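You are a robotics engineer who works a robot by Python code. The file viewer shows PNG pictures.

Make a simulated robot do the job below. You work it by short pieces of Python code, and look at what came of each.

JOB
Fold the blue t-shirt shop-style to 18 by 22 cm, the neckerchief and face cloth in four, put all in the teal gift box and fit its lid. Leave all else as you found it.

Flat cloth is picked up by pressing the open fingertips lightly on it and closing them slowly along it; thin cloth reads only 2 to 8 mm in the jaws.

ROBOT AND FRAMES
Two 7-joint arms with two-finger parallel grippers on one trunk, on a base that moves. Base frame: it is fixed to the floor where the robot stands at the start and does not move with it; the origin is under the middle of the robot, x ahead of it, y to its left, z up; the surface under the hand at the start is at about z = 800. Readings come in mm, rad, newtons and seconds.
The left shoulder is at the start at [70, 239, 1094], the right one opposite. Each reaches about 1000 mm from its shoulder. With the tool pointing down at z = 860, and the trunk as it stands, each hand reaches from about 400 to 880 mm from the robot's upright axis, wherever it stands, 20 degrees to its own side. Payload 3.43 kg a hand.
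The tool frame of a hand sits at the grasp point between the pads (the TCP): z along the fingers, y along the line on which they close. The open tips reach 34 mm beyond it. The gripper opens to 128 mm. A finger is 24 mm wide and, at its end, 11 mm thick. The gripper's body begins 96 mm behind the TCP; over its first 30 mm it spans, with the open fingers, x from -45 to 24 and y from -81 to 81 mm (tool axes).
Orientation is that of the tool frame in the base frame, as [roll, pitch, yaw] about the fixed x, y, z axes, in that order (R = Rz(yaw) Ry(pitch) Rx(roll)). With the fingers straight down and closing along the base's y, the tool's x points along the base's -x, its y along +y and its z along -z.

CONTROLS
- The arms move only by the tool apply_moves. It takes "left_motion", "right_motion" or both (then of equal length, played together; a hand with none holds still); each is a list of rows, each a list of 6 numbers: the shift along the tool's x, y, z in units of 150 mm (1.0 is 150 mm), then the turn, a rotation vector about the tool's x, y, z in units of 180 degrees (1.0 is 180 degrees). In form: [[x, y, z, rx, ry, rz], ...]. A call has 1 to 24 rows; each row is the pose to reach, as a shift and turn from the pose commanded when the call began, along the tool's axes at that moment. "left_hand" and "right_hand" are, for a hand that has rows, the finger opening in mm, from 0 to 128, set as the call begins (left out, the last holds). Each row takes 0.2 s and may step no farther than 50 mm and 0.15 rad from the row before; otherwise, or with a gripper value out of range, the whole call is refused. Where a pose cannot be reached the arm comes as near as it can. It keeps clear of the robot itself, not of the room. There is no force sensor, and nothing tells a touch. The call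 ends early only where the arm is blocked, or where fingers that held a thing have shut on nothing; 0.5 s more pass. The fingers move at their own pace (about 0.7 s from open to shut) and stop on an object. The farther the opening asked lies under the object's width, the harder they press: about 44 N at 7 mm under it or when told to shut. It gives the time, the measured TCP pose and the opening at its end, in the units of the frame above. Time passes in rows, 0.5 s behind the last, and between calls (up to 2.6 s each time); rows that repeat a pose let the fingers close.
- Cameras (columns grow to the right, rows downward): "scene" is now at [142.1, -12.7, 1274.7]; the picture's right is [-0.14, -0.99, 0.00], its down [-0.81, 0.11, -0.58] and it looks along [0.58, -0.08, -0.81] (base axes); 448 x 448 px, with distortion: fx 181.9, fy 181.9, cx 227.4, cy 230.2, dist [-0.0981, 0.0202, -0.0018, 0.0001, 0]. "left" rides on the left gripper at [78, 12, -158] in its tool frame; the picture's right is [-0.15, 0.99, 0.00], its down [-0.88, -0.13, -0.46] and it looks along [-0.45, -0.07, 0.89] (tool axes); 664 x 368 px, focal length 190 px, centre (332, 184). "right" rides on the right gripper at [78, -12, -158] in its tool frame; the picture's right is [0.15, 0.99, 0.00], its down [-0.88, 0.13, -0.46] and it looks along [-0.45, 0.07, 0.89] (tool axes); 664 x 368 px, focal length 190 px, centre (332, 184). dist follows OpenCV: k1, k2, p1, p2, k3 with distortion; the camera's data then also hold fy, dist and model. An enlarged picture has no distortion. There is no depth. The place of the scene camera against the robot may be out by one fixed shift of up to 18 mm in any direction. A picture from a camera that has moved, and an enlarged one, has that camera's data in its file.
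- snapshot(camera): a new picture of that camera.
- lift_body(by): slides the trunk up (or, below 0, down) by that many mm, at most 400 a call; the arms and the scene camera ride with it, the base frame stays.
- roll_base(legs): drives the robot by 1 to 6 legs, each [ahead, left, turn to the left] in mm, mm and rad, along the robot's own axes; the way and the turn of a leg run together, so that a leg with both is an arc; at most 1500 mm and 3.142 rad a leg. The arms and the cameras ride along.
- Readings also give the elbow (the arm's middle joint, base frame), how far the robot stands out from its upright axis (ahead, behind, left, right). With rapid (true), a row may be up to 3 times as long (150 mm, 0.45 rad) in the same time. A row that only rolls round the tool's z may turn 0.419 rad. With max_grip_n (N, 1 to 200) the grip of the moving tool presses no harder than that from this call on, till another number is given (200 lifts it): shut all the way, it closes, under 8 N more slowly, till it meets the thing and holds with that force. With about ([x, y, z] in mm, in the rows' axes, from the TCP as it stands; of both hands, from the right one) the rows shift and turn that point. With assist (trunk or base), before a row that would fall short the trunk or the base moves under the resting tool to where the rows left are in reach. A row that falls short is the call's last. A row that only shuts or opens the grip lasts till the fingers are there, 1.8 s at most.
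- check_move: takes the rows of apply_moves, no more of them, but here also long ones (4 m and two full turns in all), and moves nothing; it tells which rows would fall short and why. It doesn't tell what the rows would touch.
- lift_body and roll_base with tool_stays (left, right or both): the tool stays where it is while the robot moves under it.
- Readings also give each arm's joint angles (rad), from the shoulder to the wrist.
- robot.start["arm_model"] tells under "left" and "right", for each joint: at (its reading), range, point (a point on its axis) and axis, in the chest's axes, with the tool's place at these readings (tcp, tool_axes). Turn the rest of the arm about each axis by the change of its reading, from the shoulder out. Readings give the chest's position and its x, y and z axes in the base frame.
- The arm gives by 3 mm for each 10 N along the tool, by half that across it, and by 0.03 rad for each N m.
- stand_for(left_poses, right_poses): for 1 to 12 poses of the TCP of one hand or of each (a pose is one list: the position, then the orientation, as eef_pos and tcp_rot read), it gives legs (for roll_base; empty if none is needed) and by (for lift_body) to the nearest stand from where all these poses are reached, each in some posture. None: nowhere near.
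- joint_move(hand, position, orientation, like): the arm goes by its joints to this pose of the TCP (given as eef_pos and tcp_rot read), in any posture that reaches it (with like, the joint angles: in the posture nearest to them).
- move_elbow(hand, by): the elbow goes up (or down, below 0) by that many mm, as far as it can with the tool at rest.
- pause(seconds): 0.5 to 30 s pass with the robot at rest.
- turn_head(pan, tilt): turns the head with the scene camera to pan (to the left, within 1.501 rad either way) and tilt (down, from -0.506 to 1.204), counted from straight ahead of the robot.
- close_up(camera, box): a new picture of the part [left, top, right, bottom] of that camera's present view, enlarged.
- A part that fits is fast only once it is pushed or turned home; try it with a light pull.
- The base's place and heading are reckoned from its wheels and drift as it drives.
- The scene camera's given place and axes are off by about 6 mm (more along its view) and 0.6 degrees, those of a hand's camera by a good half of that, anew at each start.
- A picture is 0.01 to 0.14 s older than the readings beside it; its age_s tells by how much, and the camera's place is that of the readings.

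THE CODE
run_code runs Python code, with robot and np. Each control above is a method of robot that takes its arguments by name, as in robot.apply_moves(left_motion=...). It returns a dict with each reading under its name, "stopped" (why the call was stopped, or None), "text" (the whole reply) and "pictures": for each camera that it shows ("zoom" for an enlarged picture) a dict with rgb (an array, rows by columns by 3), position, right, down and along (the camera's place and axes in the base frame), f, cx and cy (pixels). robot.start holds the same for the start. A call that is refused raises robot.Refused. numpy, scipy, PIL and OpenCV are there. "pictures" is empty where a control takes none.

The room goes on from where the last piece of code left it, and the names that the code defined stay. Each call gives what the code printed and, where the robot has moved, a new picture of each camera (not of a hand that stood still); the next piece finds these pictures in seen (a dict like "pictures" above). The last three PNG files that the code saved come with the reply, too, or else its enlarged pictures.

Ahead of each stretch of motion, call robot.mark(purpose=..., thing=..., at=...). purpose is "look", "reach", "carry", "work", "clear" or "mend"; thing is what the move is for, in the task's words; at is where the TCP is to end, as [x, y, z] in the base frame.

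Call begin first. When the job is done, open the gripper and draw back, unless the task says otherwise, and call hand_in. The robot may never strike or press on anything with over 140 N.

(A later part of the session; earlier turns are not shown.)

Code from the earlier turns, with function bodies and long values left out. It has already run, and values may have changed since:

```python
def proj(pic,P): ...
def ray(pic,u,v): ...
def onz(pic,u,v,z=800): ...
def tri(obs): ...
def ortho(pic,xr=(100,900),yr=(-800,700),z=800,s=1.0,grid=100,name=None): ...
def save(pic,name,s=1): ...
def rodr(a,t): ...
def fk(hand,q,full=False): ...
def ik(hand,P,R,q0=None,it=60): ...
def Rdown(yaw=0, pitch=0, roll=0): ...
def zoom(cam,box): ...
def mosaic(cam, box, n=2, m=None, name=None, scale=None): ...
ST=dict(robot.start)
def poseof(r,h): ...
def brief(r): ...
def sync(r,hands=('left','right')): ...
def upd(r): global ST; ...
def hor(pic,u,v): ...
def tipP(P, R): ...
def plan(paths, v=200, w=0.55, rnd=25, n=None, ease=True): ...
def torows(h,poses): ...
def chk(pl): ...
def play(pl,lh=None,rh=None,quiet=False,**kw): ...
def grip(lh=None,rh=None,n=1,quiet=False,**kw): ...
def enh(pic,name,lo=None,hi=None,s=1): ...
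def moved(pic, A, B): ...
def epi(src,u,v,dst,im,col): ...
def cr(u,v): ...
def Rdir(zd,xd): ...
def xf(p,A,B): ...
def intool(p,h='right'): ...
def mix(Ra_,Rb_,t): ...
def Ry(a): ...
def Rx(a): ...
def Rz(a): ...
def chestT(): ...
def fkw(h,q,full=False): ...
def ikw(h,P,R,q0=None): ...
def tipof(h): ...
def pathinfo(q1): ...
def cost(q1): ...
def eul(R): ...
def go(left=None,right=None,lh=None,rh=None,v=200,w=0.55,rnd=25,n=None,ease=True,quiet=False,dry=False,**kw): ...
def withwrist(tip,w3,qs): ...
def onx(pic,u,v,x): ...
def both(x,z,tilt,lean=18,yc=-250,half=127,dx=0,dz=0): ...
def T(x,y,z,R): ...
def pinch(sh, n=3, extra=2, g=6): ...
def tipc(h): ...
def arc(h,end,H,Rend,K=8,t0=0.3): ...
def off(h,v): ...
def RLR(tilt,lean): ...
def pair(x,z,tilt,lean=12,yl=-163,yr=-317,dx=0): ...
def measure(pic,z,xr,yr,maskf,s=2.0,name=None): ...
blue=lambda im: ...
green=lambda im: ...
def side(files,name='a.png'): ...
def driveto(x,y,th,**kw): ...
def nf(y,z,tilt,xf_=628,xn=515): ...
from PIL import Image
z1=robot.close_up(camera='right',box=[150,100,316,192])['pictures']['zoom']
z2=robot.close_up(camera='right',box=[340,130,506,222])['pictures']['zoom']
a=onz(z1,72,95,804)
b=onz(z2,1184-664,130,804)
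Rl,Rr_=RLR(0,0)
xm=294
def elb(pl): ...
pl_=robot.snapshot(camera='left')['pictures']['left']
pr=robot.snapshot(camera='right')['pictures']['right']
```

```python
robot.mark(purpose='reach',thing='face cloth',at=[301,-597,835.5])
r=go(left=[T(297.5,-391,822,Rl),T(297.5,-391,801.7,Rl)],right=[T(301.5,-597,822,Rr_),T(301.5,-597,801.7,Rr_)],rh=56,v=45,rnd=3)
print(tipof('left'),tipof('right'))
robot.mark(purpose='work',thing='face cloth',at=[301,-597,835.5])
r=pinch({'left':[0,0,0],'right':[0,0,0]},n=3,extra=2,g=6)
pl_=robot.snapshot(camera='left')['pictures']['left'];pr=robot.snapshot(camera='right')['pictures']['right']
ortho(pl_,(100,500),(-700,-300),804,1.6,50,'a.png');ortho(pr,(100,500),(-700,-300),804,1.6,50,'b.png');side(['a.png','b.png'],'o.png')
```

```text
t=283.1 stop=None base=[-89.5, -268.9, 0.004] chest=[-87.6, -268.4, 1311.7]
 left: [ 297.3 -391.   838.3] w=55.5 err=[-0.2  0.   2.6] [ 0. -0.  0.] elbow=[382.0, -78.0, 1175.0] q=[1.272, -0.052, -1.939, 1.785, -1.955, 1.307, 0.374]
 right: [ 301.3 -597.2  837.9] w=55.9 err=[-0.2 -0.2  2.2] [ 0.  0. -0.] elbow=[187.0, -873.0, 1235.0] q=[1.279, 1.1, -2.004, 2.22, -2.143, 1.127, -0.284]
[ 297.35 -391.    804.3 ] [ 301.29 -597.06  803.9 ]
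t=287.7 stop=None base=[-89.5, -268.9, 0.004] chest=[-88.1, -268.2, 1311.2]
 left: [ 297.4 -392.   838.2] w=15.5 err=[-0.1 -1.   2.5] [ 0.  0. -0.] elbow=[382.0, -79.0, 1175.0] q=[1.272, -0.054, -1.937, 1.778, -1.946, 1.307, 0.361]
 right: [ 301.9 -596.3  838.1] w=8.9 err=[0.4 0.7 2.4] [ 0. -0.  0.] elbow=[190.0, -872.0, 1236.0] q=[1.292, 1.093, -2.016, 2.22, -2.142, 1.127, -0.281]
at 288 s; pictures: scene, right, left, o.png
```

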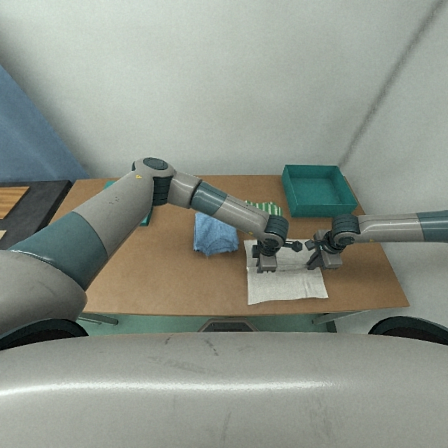

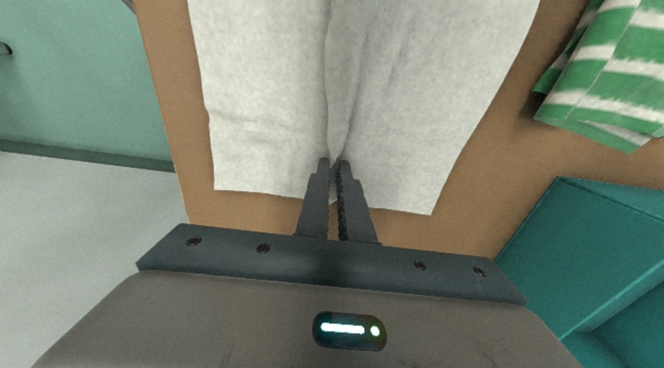

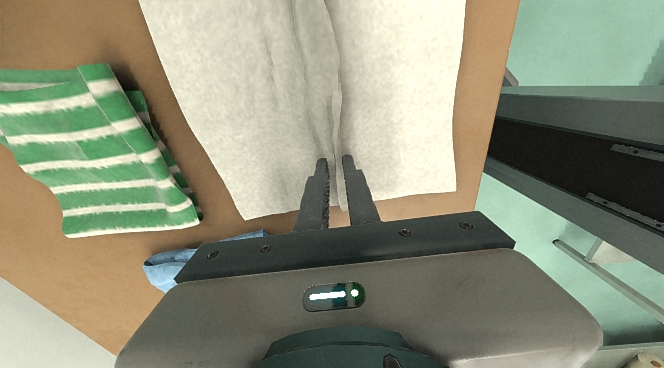

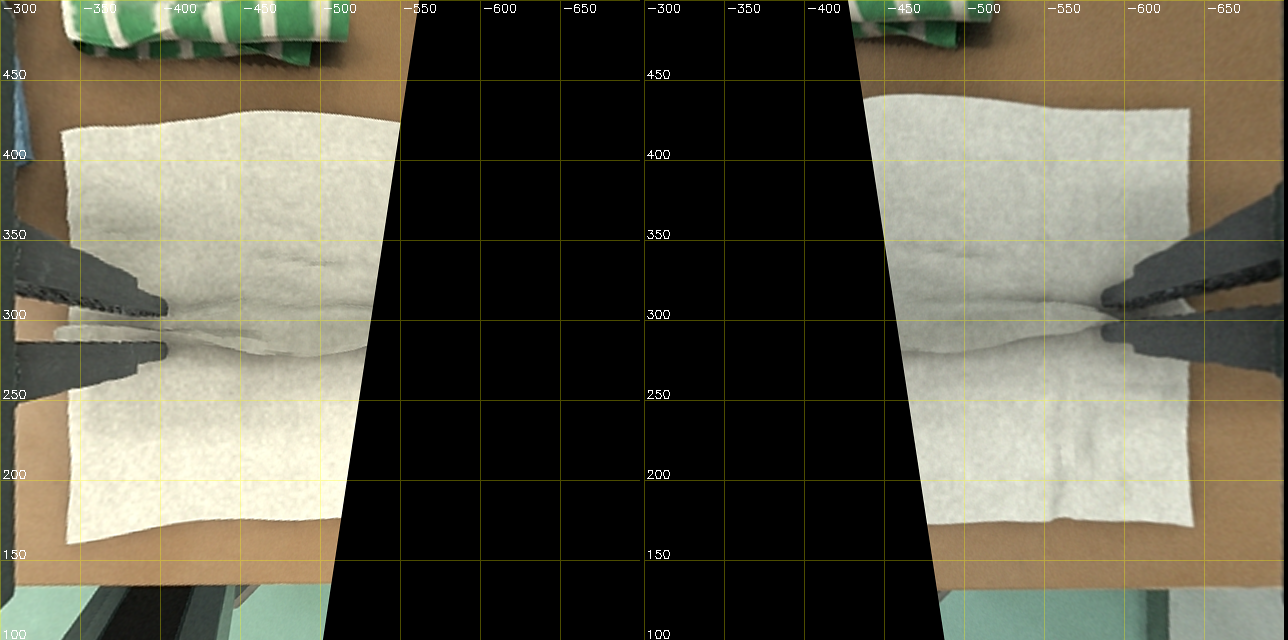

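```python
def fc(x,z,tilt,dx=4,yl=-391,yr=-597,lean=0):
    return pair(x,z,tilt,lean,yl,yr,dx)
W=[fc(299.5,806,0),fc(299.5,830,1),fc(298,900,8,2),fc(296,968,16,0)]
robot.mark(purpose='work',thing='face cloth',at=[305,-597,1000])
r=go(left=[w[0] for w in W[:1]],right=[w[1] for w in W[:1]],lh=0,rh=0,n=2,max_grip_n=15)
r=go(left=[w[0] for w in W[1:]],right=[w[1] for w in W[1:]],v=110,rnd=10)
z=robot.close_up(camera='scene',box=[200,170,380,350])
```

```text
t=288.9 stop=None base=[-89.5, -268.9, 0.004] chest=[-87.2, -268.7, 1311.2]
 left: [ 297.5 -391.6  839.8] w=4.8 err=[ 0.  -0.6 -0.2] [ 0.  0. -0.] elbow=[382.0, -78.0, 1176.0] q=[1.274, -0.051, -1.936, 1.785, -1.948, 1.309, 0.367]
 right: [ 301.5 -597.1  839.9] w=5.9 err=[ 0.  -0.1 -0.1] [ 0. -0.  0.] elbow=[188.0, -873.0, 1238.0] q=[1.293, 1.098, -2.014, 2.225, -2.138, 1.129, -0.283]
t=291.8 stop=None base=[-89.5, -268.9, 0.004] chest=[-86.8, -268.6, 1310.3]
 left: [ 305.5 -391.4 1000.6] w=5.2 err=[ 0.1 -0.4 -0.1] [-0.  0. -0.] elbow=[403.0, -53.0, 1252.0] q=[1.44, 0.012, -1.653, 1.78, -1.445, 1.459, 0.18]
 right: [ 305.2 -597.1 1000.8] w=5.9 err=[-0.2 -0.1  0.1] [ 0. -0.  0.] elbow=[195.0, -876.0, 1312.0] q=[1.627, 1.117, -1.894, 2.227, -1.473, 1.463, -0.49]
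at 292 s; pictures: scene, right, left, 636_zoom.png
```

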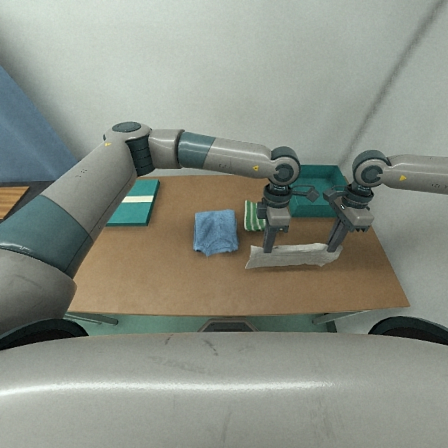

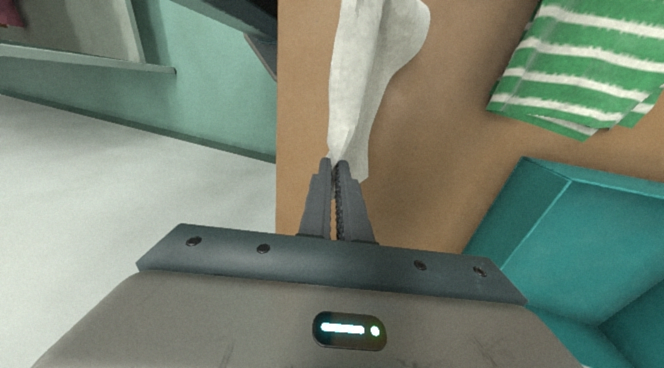

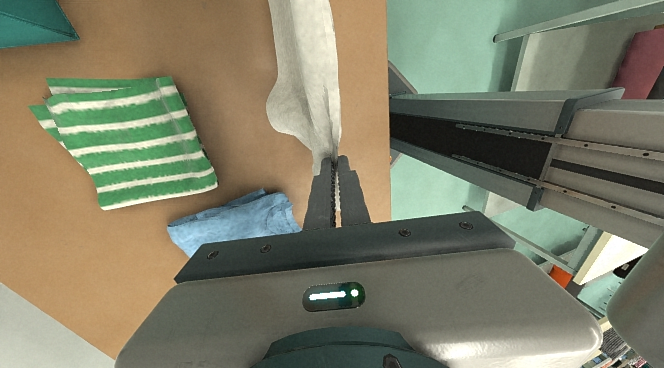

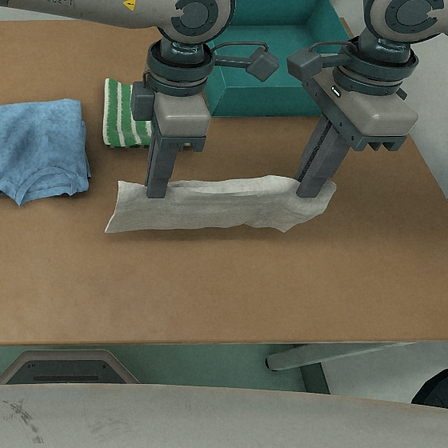

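```python
zl=robot.close_up(camera='left',box=[170,0,502,184])['pictures']['zoom']
zr=robot.close_up(camera='right',box=[200,0,532,184])['pictures']['zoom']
zs=robot.close_up(camera='scene',box=[235,200,355,320])['pictures']['zoom']
Image.fromarray(np.hstack([zl['rgb'],zr['rgb']])).resize((1660,460),Image.LANCZOS).save('a.png')
Image.fromarray(zs['rgb']).resize((896,896),Image.LANCZOS).save('b.png')
pl_=robot.snapshot(camera='left')['pictures']['left'];pr=robot.snapshot(camera='right')['pictures']['right']
print(tri([(pl_,267,112),(pr,431,15)]))
```

```text
(array([ 349.91, -456.17,  946.74]), [1.9, 1.9])
at 294 s; pictures: a.png, b.png
```

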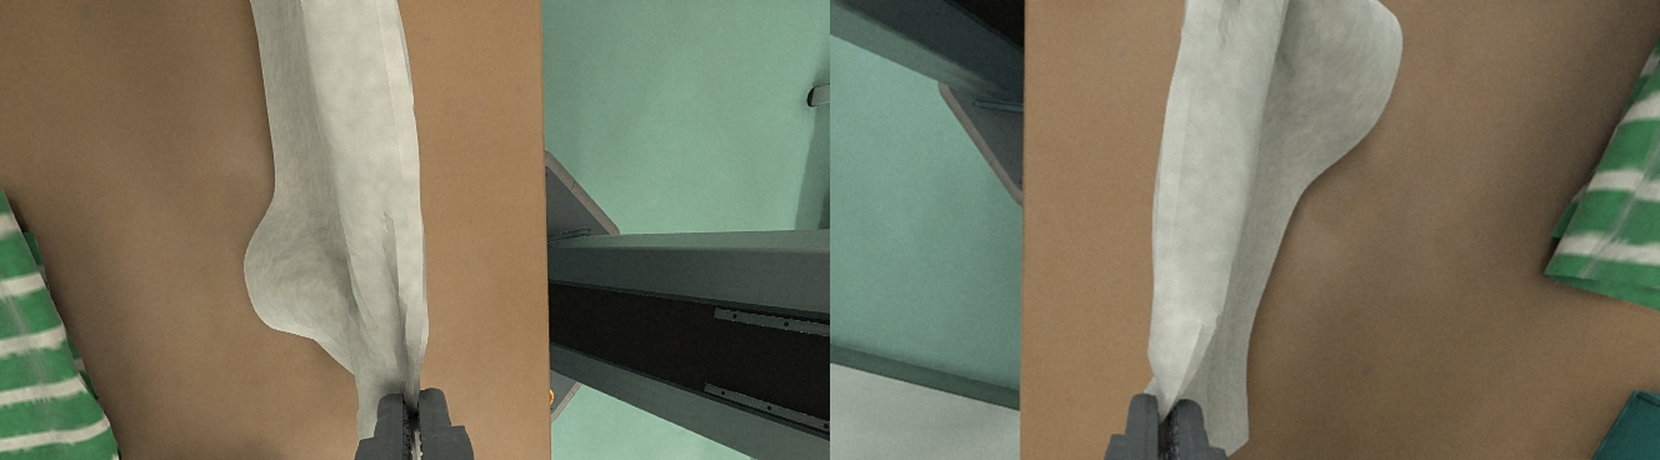

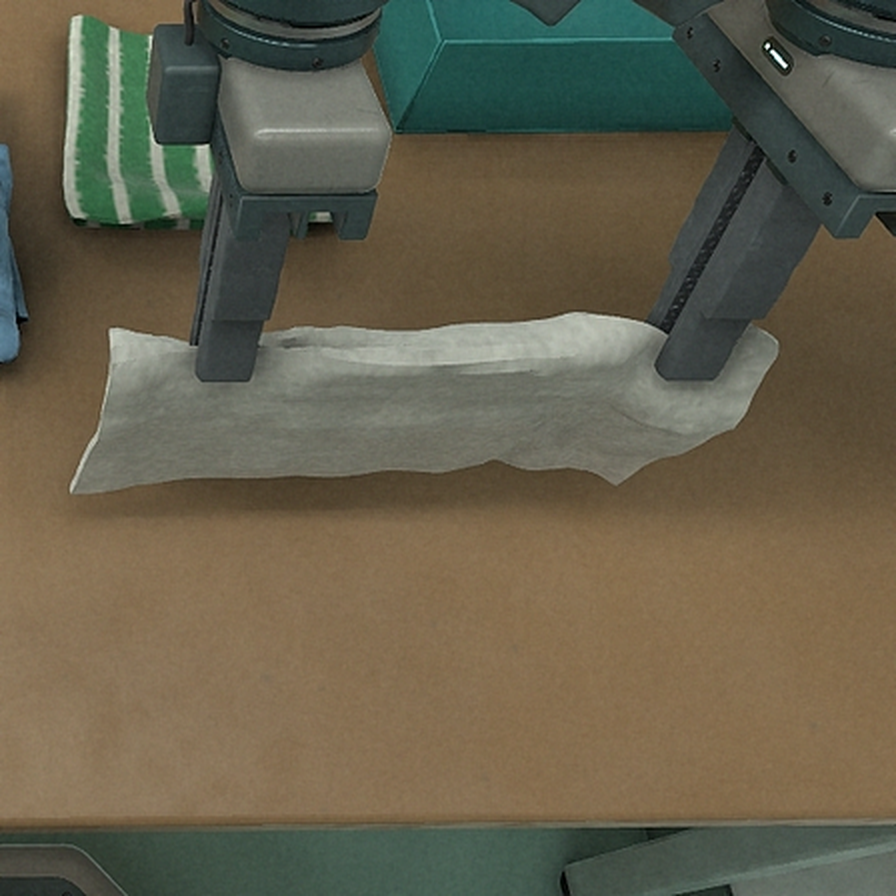

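```python
robot.mark(purpose='work',thing='face cloth',at=[305,-597,1000])
r=robot.roll_base(legs=[[-110,0,0]],tool_stays='both');upd(r);brief(r);print(r['stopped'])
sync(r)
print(tipof('left'),tipof('right'))
W=[fc(350,970,10,0),fc(402,962,2,0),fc(398,938,-2,0),fc(345,915,-12,0),fc(300,880,-22,0),fc(272,840,-31,0),fc(258,812,-36,0)]
pl=go(left=[w[0] for w in W],right=[w[1] for w in W],v=120,rnd=10,dry=True)
```

```text
t=296.6 stop=None base=[-200.7, -264.3, 0.006] chest=[-194.6, -268.3, 1310.6]
 left: [ 307.4 -388.8 1000.5] w=5.2 err=[ 2.   2.2 -0.2] [-0.  0.  0.] elbow=[292.9, -57.0, 1258.0] q=[1.452, 0.0, -1.628, 1.443, -1.407, 1.529, -0.138]
 right: [ 307.3 -593.6 1000.2] w=5.9 err=[ 1.9  3.4 -0.5] [-0.    0.    0.01] elbow=[147.0, -834.0, 1314.0] q=[1.616, 0.949, -1.857, 1.88, -1.405, 1.496, -0.674]
None
[ 297.98 -388.91  967.83] [ 297.92 -593.75  967.52]
16 rows right hand would fall short: row 14, 15, 16 (row 14: joint 5 at its end (1 is at the shoulder); short by 6.0 mm and 0.017 rad; another posture of the arm reaches the last pose; with assist the robot looks for a place from which the rows are in reach)
at 297 s; pictures: scene, right
```

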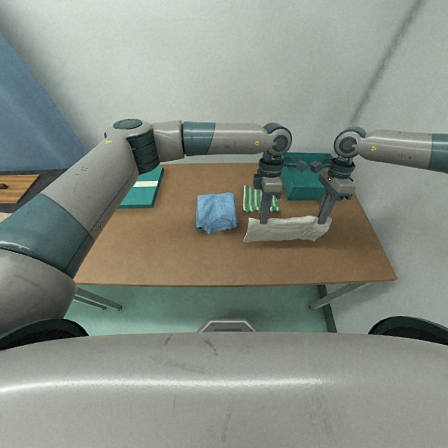

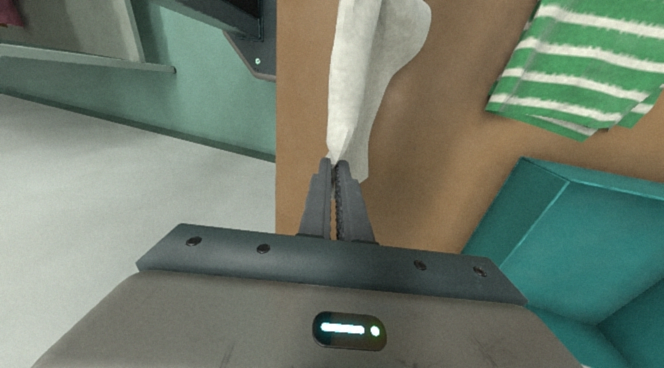

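```python
for tl in(-30,-27,-24,-20):
    W=[fc(350,970,10,0),fc(402,962,2,0),fc(398,938,-2,0),fc(345,915,tl*.35,0),fc(300,880,tl*.62,0),fc(272,840,tl*.87,0),fc(258,812,tl,0)]
    print(tl,end=' ');pl=go(left=[w[0] for w in W],right=[w[1] for w in W],v=120,rnd=10,dry=True)
```

```text
-30 16 rows every row is in reach
-27 16 rows every row is in reach
-24 16 rows every row is in reach
-20 16 rows every row is in reach
at 299 s; pictures: scene
```

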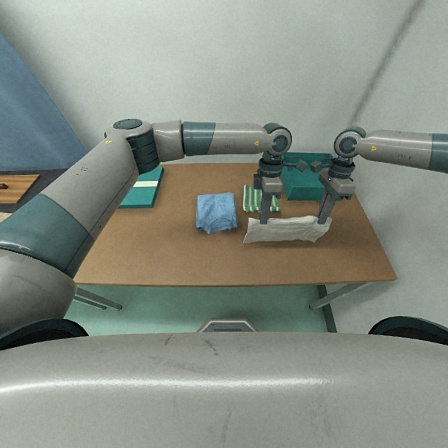

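```python
tl=-28
W=[fc(350,970,10,0),fc(402,962,2,0),fc(398,938,-2,0),fc(345,915,tl*.35,0),fc(300,880,tl*.62,0),fc(272,840,tl*.87,0),fc(256,813,tl,0)]
robot.mark(purpose='work',thing='face cloth',at=[240,-597,843])
r=go(left=[w[0] for w in W],right=[w[1] for w in W],v=110,rnd=10)
pl_=robot.snapshot(camera='left')['pictures']['left'];pr=robot.snapshot(camera='right')['pictures']['right']
ortho(pl_,(180,520),(-700,-300),807,1.6,50,'a.png');ortho(pr,(180,520),(-700,-300),807,1.6,50,'b.png');side(['a.png','b.png'],'o.png')
z=robot.close_up(camera='scene',box=[225,175,345,295])['pictures']['zoom'];save(z['rgb'],'z.png',2) if False else Image.fromarray(z['rgb']).resize((896,896),Image.LANCZOS).save('z.png')
```

```text
t=303.1 stop=None base=[-200.6, -264.3, 0.006] chest=[-196.6, -268.7, 1311.0]
 left: [ 239.4 -391.3  843.5] w=4.8 err=[-0.6 -0.3  0.5] [-0.  0.  0.] elbow=[269.0, -110.0, 1181.0] q=[1.293, -0.136, -2.079, 1.861, -2.4, 1.508, 0.654]
 right: [ 240.1 -597.   843.9] w=5.5 err=[0.1 0.  0.9] [-0.  0.  0.] elbow=[42.0, -885.0, 1207.0] q=[1.077, 1.161, -1.93, 2.325, -2.862, 1.126, 0.024]
at 303 s; pictures: scene, right, left, o.png, z.png
```

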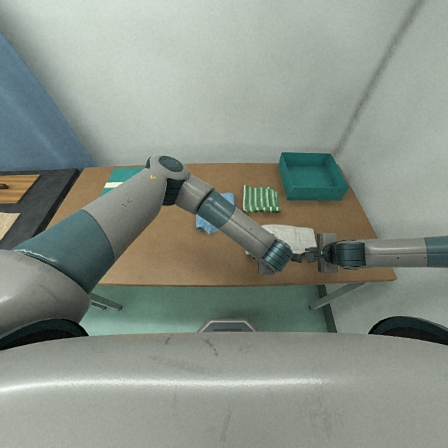

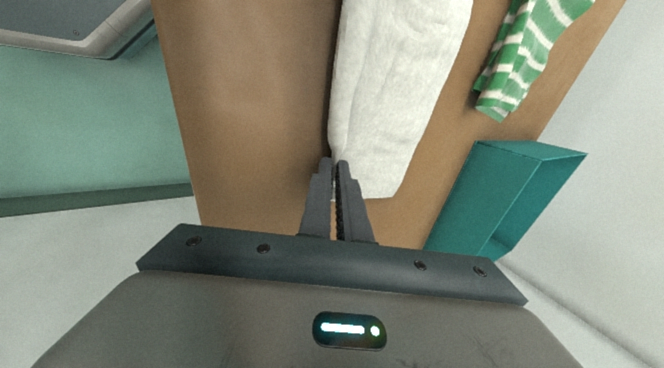

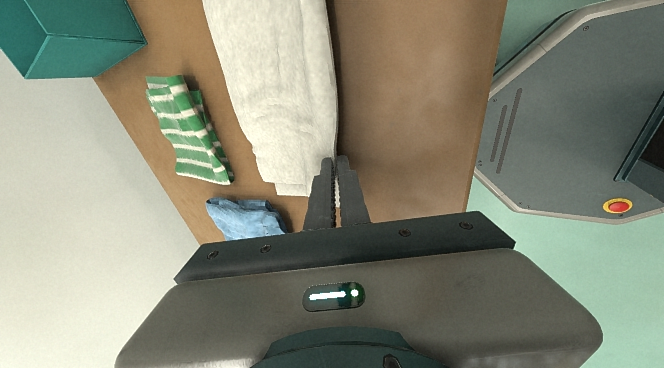

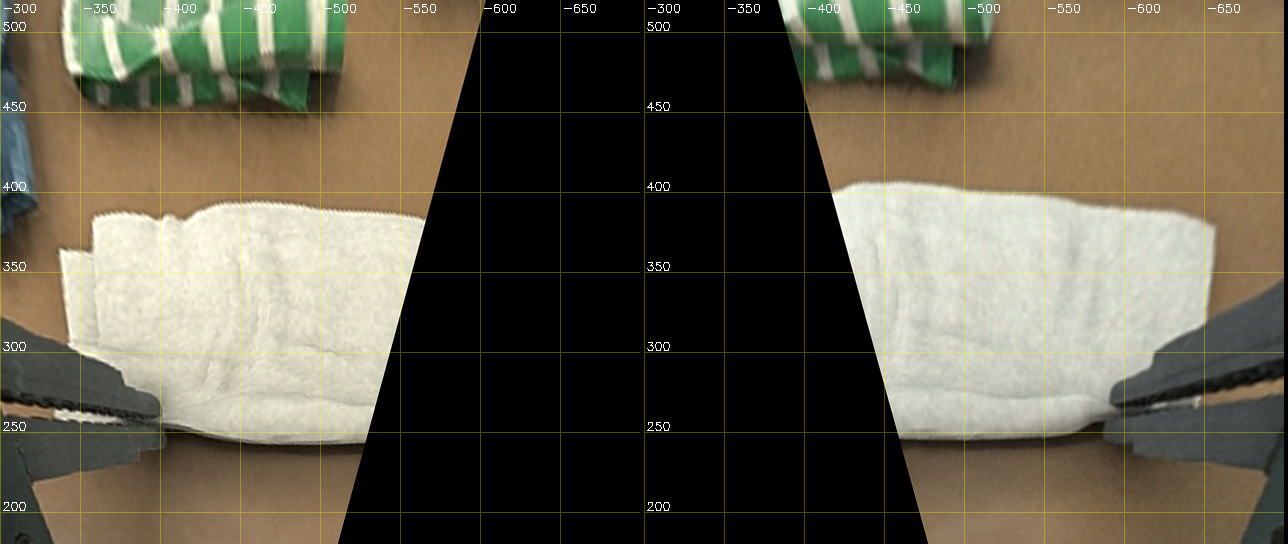

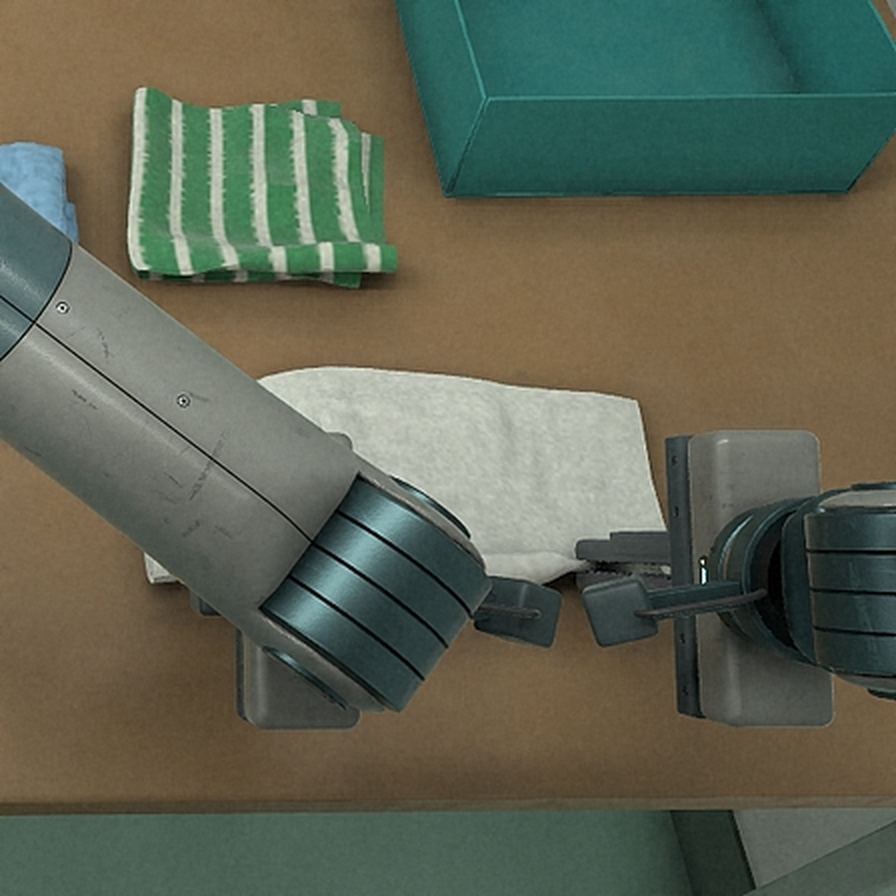

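```python
robot.mark(purpose='clear',thing='face cloth',at=[290,-597,934])
W=[fc(253,816,tl,0)]
r=go(left=[w[0] for w in W],right=[w[1] for w in W],lh=26,rh=26,n=2,quiet=True)
W=[fc(232,846,-24,0),fc(250,885,-10,0),fc(300,895,0,0)]
r=go(left=[w[0] for w in W],right=[w[1] for w in W],v=140,rnd=12)
pl_=robot.snapshot(camera='left')['pictures']['left'];pr=robot.snapshot(camera='right')['pictures']['right']
ortho(pl_,(180,520),(-700,-300),807,1.6,50,'a.png');ortho(pr,(180,520),(-700,-300),807,1.6,50,'b.png');side(['a.png','b.png'],'o.png')
z=robot.close_up(camera='scene',box=[225,175,345,295])['pictures']['zoom'];Image.fromarray(z['rgb']).resize((896,896),Image.LANCZOS).save('z.png')
```

```text
t=306.0 stop=None base=[-200.7, -264.3, 0.006] chest=[-195.4, -268.3, 1311.1]
 left: [ 298.9 -390.8  929.9] w=25.5 err=[-1.1  0.2  0.9] [-0.  0.  0.] elbow=[289.0, -57.0, 1233.0] q=[1.401, -0.002, -1.759, 1.621, -1.754, 1.393, 0.082]
 right: [ 299.3 -596.5  929.5] w=25.5 err=[-0.7  0.5  0.5] [0. 0. 0.] elbow=[111.0, -859.0, 1273.0] q=[1.445, 1.047, -1.831, 2.059, -1.81, 1.276, -0.51]
at 306 s; pictures: scene, right, left, o.png, z.png
```

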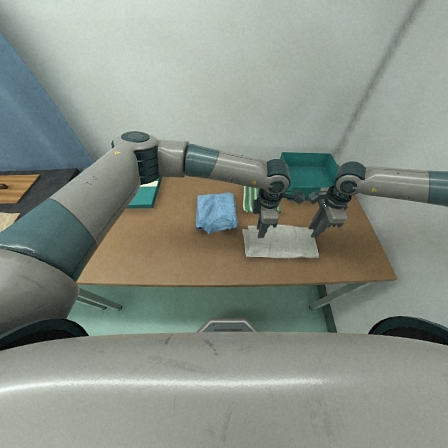

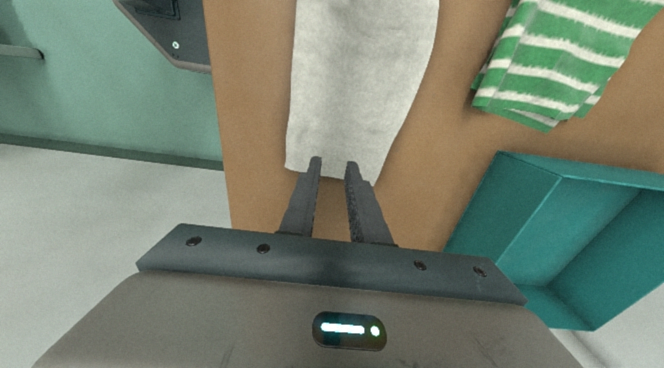

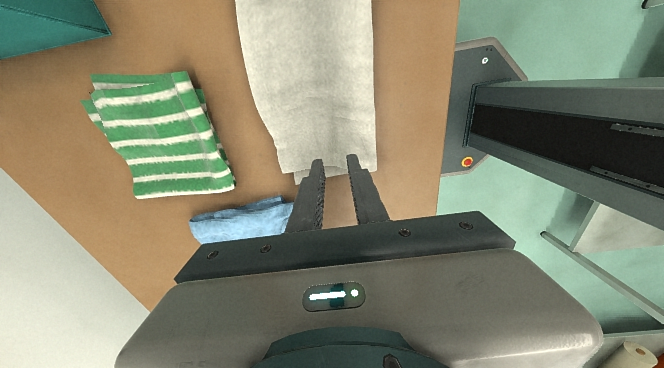

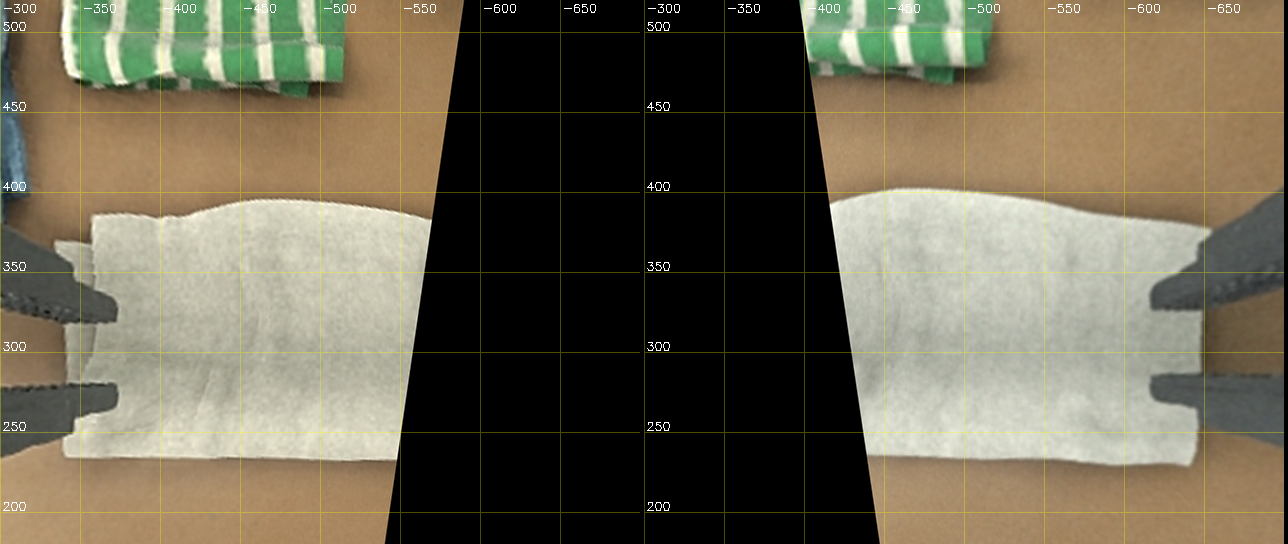

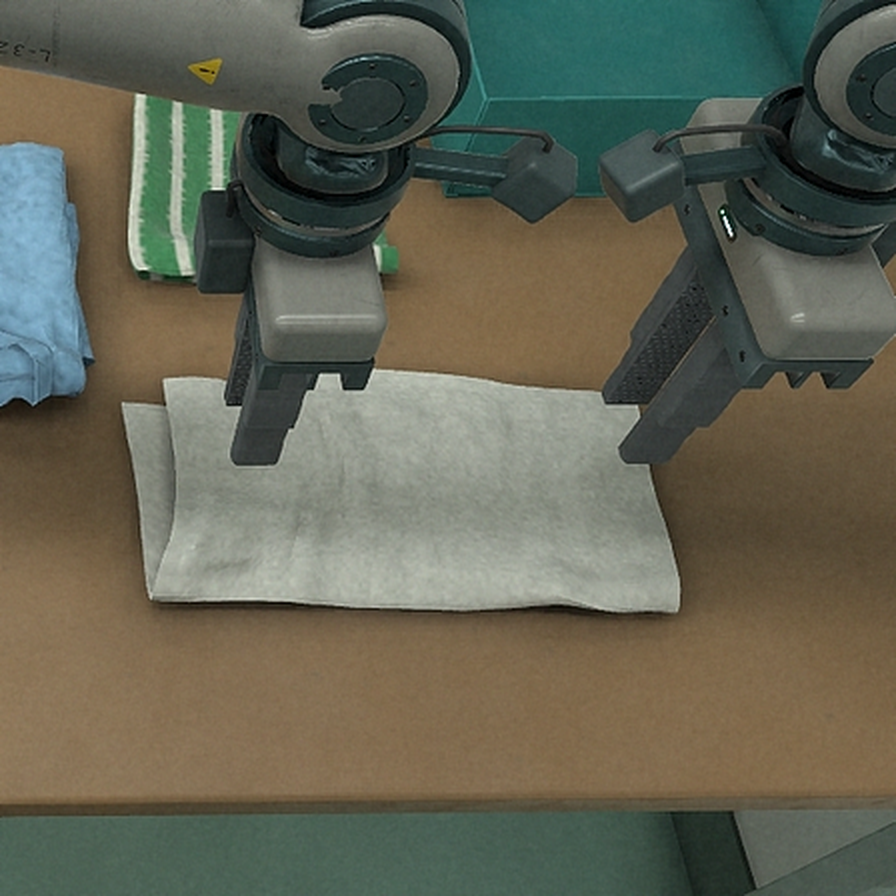

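```python
print(ST['stands out'])
def nf2(y,z,tilt,xn=255,xf_=359,dy=-5,lean=7):
    return T(xn,y,z,Rx(tilt)@Ry(-lean)@Rdown(0)),T(xf_,y+dy,z,Rx(tilt)@Ry(lean)@Rdown(180))
a,b=nf2(-491,840,0)
L=[T(262,-395,890,Ry(-4)@Rdown(45)),T(250,-435,868,Ry(-7)@Rdown(5)),a]
R_=[T(352,-592,890,Ry(4)@Rdown(-135)),T(364,-552,868,Ry(7)@Rdown(-175)),b]
pl=go(left=L,right=R_,dry=True)
robot.mark(purpose='reach',thing='face cloth',at=[362,-496,874])
r=go(left=L,right=R_,lh=64,rh=64)
pl_=robot.snapshot(camera='left')['pictures']['left'];pr=robot.snapshot(camera='right')['pictures']['right']
ortho(pl_,(180,520),(-700,-300),807,1.6,50,'a.png');ortho(pr,(180,520),(-700,-300),807,1.6,50,'b.png');side(['a.png','b.png'],'o.png')
```

```text
[580.0, 300.0, 300.0, 680.0]
17 rows every row is in reach
t=310.0 stop=None base=[-200.6, -264.3, 0.006] chest=[-195.3, -268.5, 1309.1]
 left: [ 250.  -491.4  873.7] w=63.6 err=[-0.9 -0.4 -0. ] [ 0. -0. -0.] elbow=[263.0, -177.0, 1232.0] q=[1.408, -0.295, -1.967, 1.477, -1.831, 1.246, -1.278]
 right: [ 363.1 -496.   874.5] w=63.6 err=[-0.   0.   0.8] [-0.  0.  0.] elbow=[206.1, -758.0, 1219.0] q=[1.323, 0.71, -1.745, 1.717, -1.709, 1.332, 1.038]
at 310 s; pictures: scene, right, left, o.png
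```

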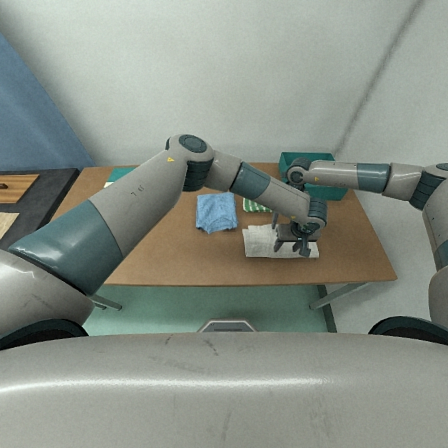

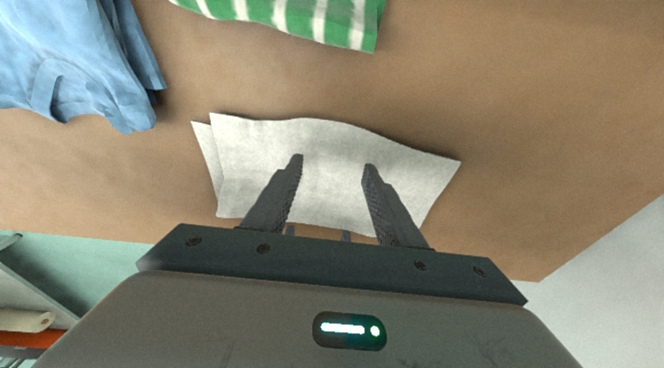

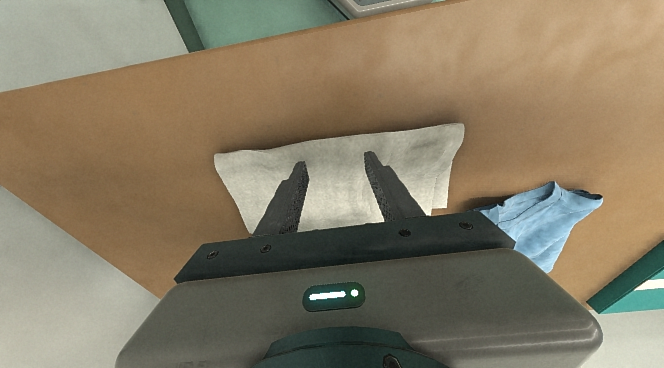

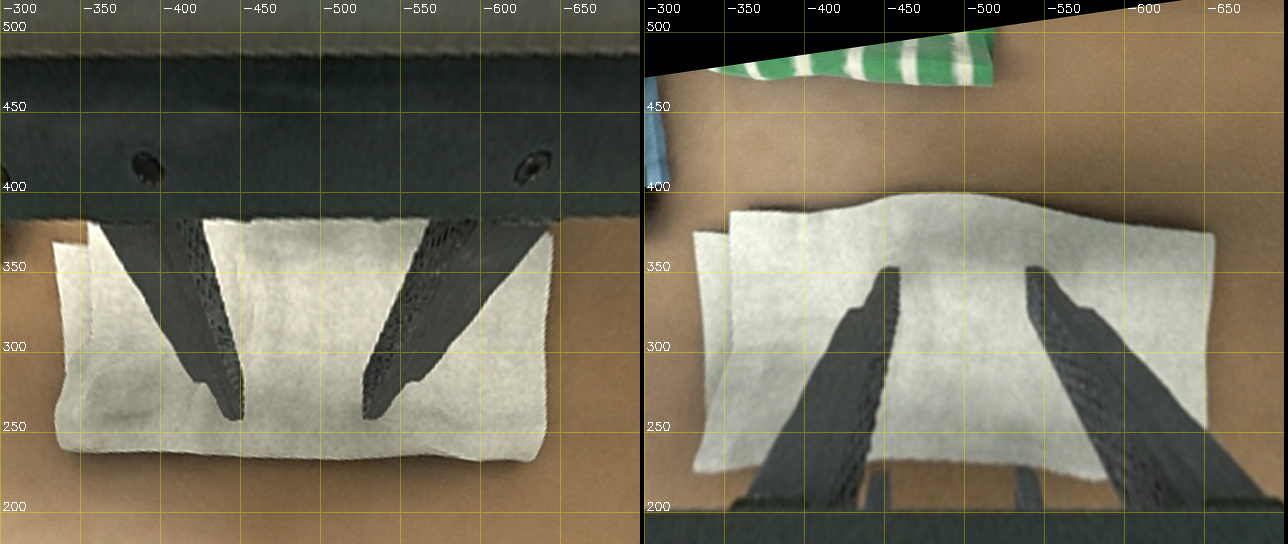

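```python
def nf2(y,z,tilt,xn=256,xf_=357,dy=-3,lean=7):
    return T(xn,y,z,Rx(tilt)@Ry(-lean)@Rdown(0)),T(xf_,y+dy,z,Rx(tilt)@Ry(lean)@Rdown(180))
def run2(W,**kw):return go(left=[w[0] for w in W],right=[w[1] for w in W],**kw)
robot.mark(purpose='reach',thing='face cloth',at=[361,-494,839])
r=run2([nf2(-491,805.5,0)],v=45)
print(tipof('left'),tipof('right'))
robot.mark(purpose='work',thing='face cloth',at=[361,-494,839])
r=pinch({'left':[0,0,0],'right':[0,0,0]},n=2,extra=1,g=7)
pl_=robot.snapshot(camera='left')['pictures']['left'];pr=robot.snapshot(camera='right')['pictures']['right']
zl=robot.close_up(camera='left',box=[170,70,502,254])['pictures']['zoom']
zr=robot.close_up(camera='right',box=[170,70,502,254])['pictures']['zoom']
Image.fromarray(np.hstack([zl['rgb'],zr['rgb']])).resize((1660,460),Image.LANCZOS).save('a.png')
```

```text
t=311.5 stop=None base=[-200.6, -264.3, 0.006] chest=[-195.8, -268.2, 1311.0]
 left: [ 251.4 -491.1  841.7] w=63.6 err=[-0.5 -0.1  2.5] [ 0. -0. -0.] elbow=[256.0, -181.0, 1212.0] q=[1.354, -0.305, -2.009, 1.421, -1.868, 1.21, -1.293]
 right: [ 361.2 -494.4  841.4] w=63.6 err=[ 0.1 -0.4  2.2] [ 0.  0. -0.] elbow=[207.0, -750.0, 1204.0] q=[1.281, 0.686, -1.775, 1.669, -1.738, 1.278, 1.028]
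[ 255.61 -491.09  807.96] [ 356.99 -494.39  807.66]
t=315.9 stop=None base=[-200.6, -264.3, 0.006] chest=[-196.0, -268.2, 1310.8]
 left: [ 251.7 -491.4  841.8] w=18.9 err=[-0.2 -0.4  2.6] [-0.   -0.01 -0.  ] elbow=[256.0, -181.0, 1212.0] q=[1.354, -0.305, -2.009, 1.421, -1.871, 1.208, -1.293]
 right: [ 361.  -493.9  841.2] w=14.4 err=[-0.1  0.1  2. ] [ 0. -0. -0.] elbow=[206.0, -750.0, 1203.0] q=[1.278, 0.688, -1.772, 1.67, -1.742, 1.276, 1.03]
at 316 s; pictures: scene, right, left, a.png
```

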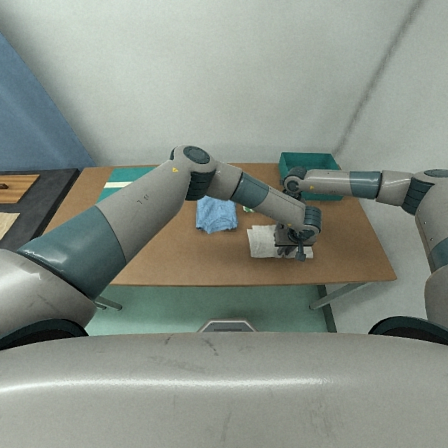

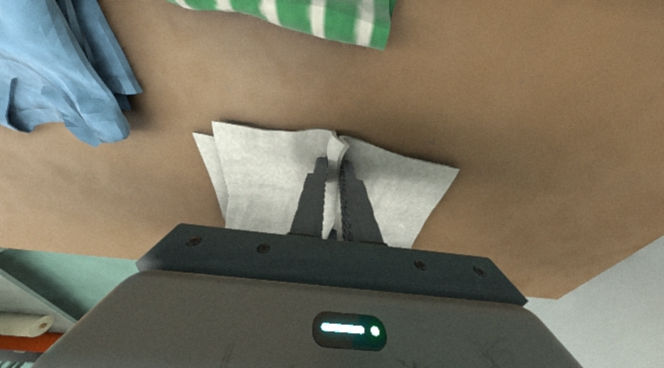

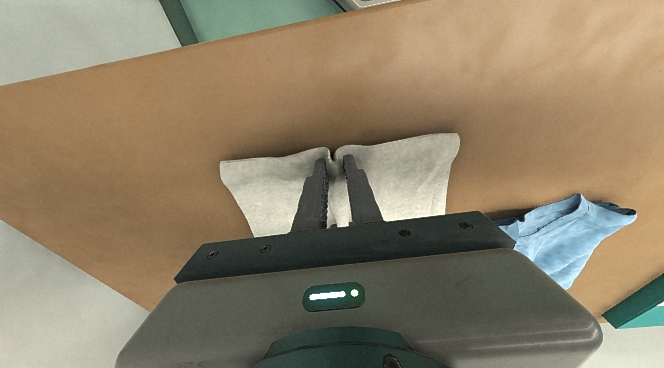

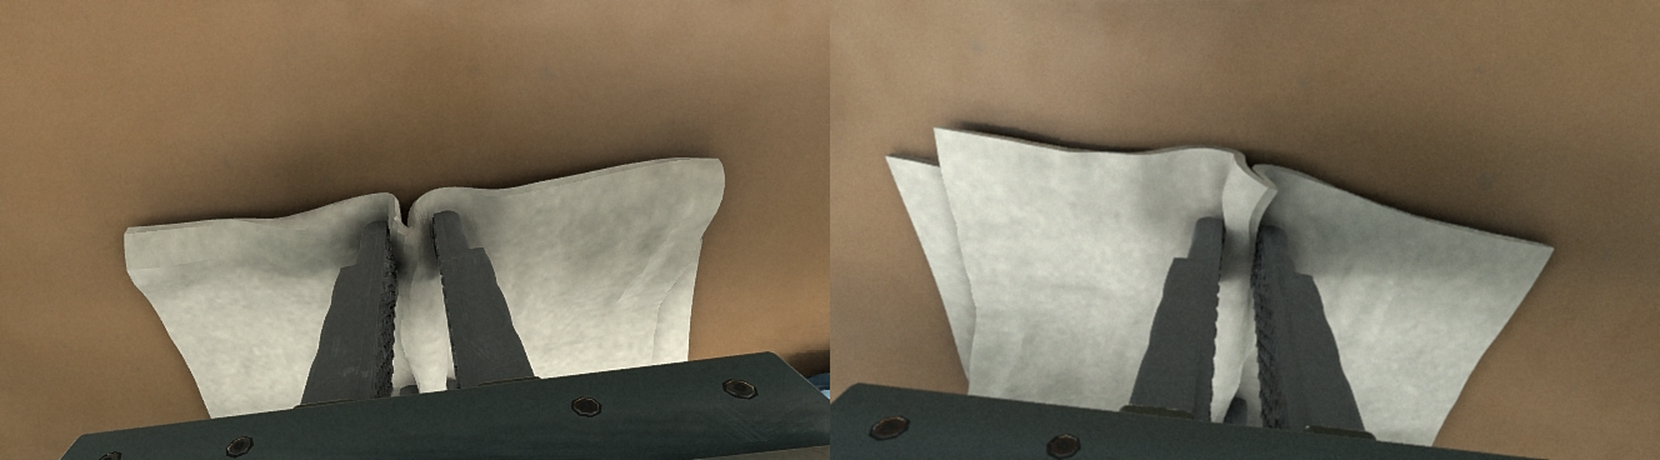

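```python
robot.mark(purpose='work',thing='face cloth',at=[361,-494,990])
r=run2([nf2(-491,809,0)],lh=0,rh=0,n=2,max_grip_n=18)
r=run2([nf2(-491,830,0),nf2(-495,955,0)],v=110,rnd=10)
zl=robot.close_up(camera='left',box=[170,70,502,254])['pictures']['zoom']
zr=robot.close_up(camera='right',box=[170,70,502,254])['pictures']['zoom']
Image.fromarray(np.hstack([zl['rgb'],zr['rgb']])).resize((1660,460),Image.LANCZOS).save('a.png')
z=robot.close_up(camera='scene',box=[235,175,355,295])['pictures']['zoom'];Image.fromarray(z['rgb']).resize((896,896),Image.LANCZOS).save('z.png')
```

```text
t=317.0 stop=None base=[-200.6, -264.3, 0.006] chest=[-195.5, -268.4, 1310.8]
 left: [ 251.5 -491.5  843.9] w=14.8 err=[-0.4 -0.5  1.2] [-0.   -0.01 -0.  ] elbow=[257.0, -181.0, 1213.0] q=[1.358, -0.305, -2.007, 1.428, -1.869, 1.21, -1.29]
 right: [ 360.8 -494.1  843.2] w=11.8 err=[-0.3 -0.1  0.5] [ 0.01 -0.   -0.  ] elbow=[206.0, -752.0, 1204.0] q=[1.279, 0.691, -1.77, 1.677, -1.74, 1.278, 1.033]
t=319.2 stop=None base=[-200.6, -264.3, 0.006] chest=[-195.1, -268.4, 1310.4]
 left: [ 251.4 -494.8  989.1] w=14.1 err=[-0.5  0.2  0.4] [-0. -0. -0.] elbow=[273.0, -169.0, 1307.0] q=[1.581, -0.271, -1.812, 1.581, -1.693, 1.361, -1.271]
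 right: [ 360.5 -497.7  988.7] w=11.5 err=[-0.6  0.3 -0. ] [ 0. -0.  0.] elbow=[203.0, -776.0, 1280.0] q=[1.491, 0.763, -1.688, 1.843, -1.574, 1.475, 1.084]
at 320 s; pictures: scene, right, left, a.png, z.png
```

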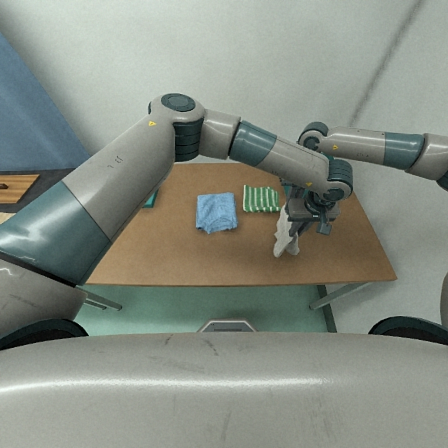

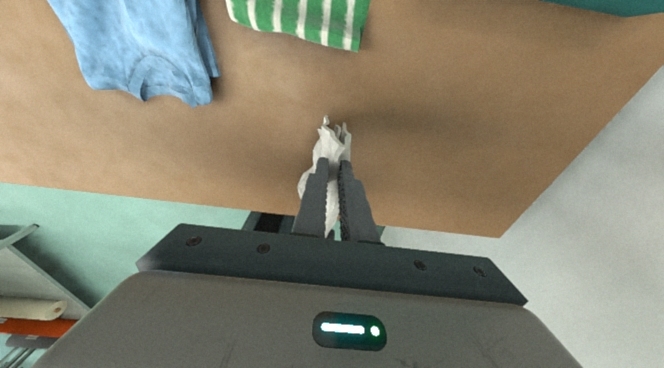

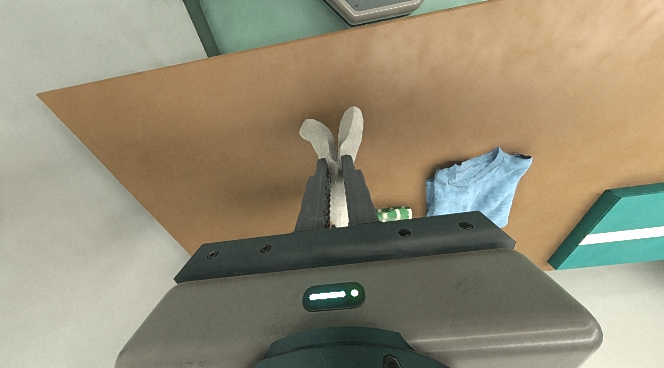

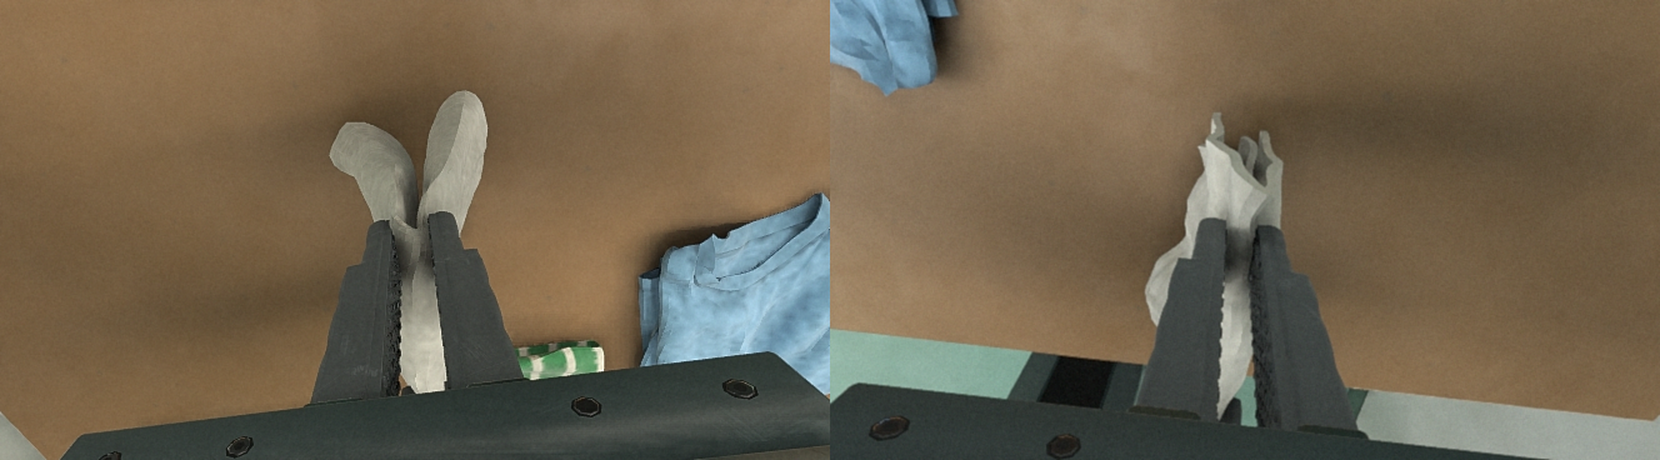

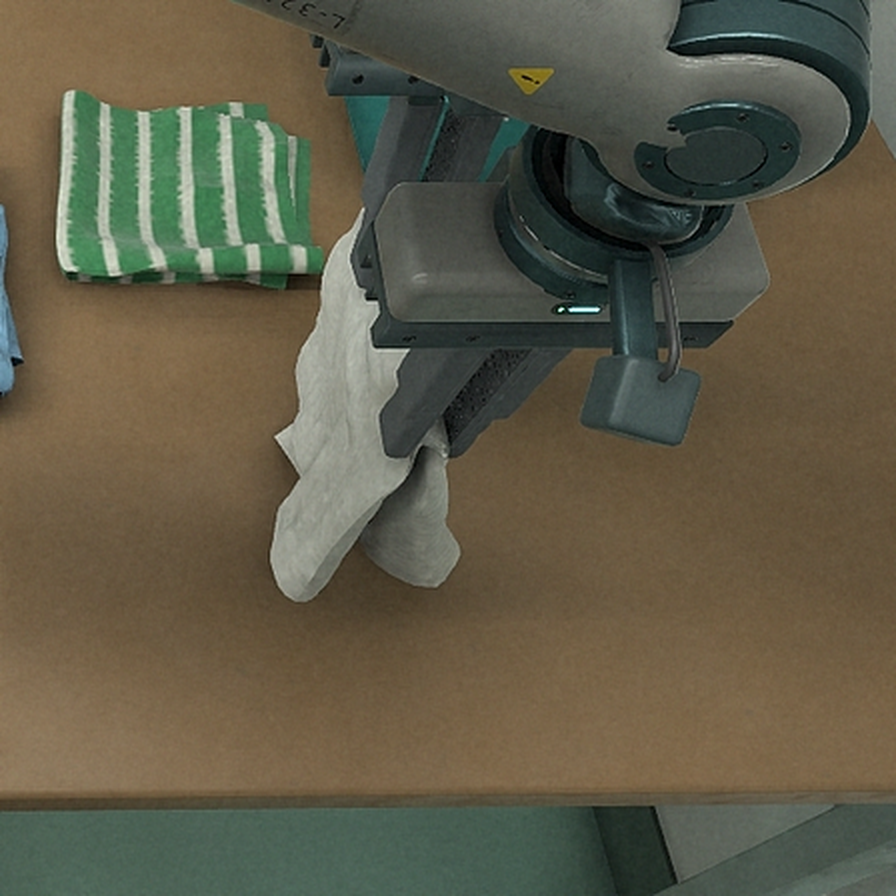

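```python
tl=-36
W=[nf2(-522,948,0),nf2(-518,932,-2),nf2(-465,914,tl*.35),nf2(-420,880,tl*.62),nf2(-392,843,tl*.87),nf2(-378,817,tl)]
pl=run2(W,v=110,rnd=10,dry=True)
robot.mark(purpose='work',thing='face cloth',at=[361,-361,845])
r=run2(W,v=110,rnd=10)
zl=robot.close_up(camera='left',box=[170,70,502,254])['pictures']['zoom']
zr=robot.close_up(camera='right',box=[170,70,502,254])['pictures']['zoom']
Image.fromarray(np.hstack([zl['rgb'],zr['rgb']])).resize((1660,460),Image.LANCZOS).save('a.png')
z=robot.close_up(camera='scene',box=[215,175,335,295])['pictures']['zoom'];Image.fromarray(z['rgb']).resize((896,896),Image.LANCZOS).save('z.png')
```

```text
13 rows every row is in reach
t=324.7 stop=None base=[-200.6, -264.3, 0.006] chest=[-195.1, -265.3, 1310.6]
 left: [ 251.4 -356.6  844.5] w=10.7 err=[-0.5  1.6  0.2] [-0. -0. -0.] elbow=[244.0, 100.0, 1145.0] q=[1.183, 0.365, -1.923, 1.963, -2.459, 0.714, -1.171]
 right: [ 360.8 -359.6  845.3] w=8.5 err=[-0.3  1.6  1. ] [ 0. -0. -0.] elbow=[283.0, -506.0, 1191.0] q=[1.318, 0.079, -1.967, 1.318, -1.754, 1.749, 1.379]
at 325 s; pictures: scene, right, left, a.png, z.png
```

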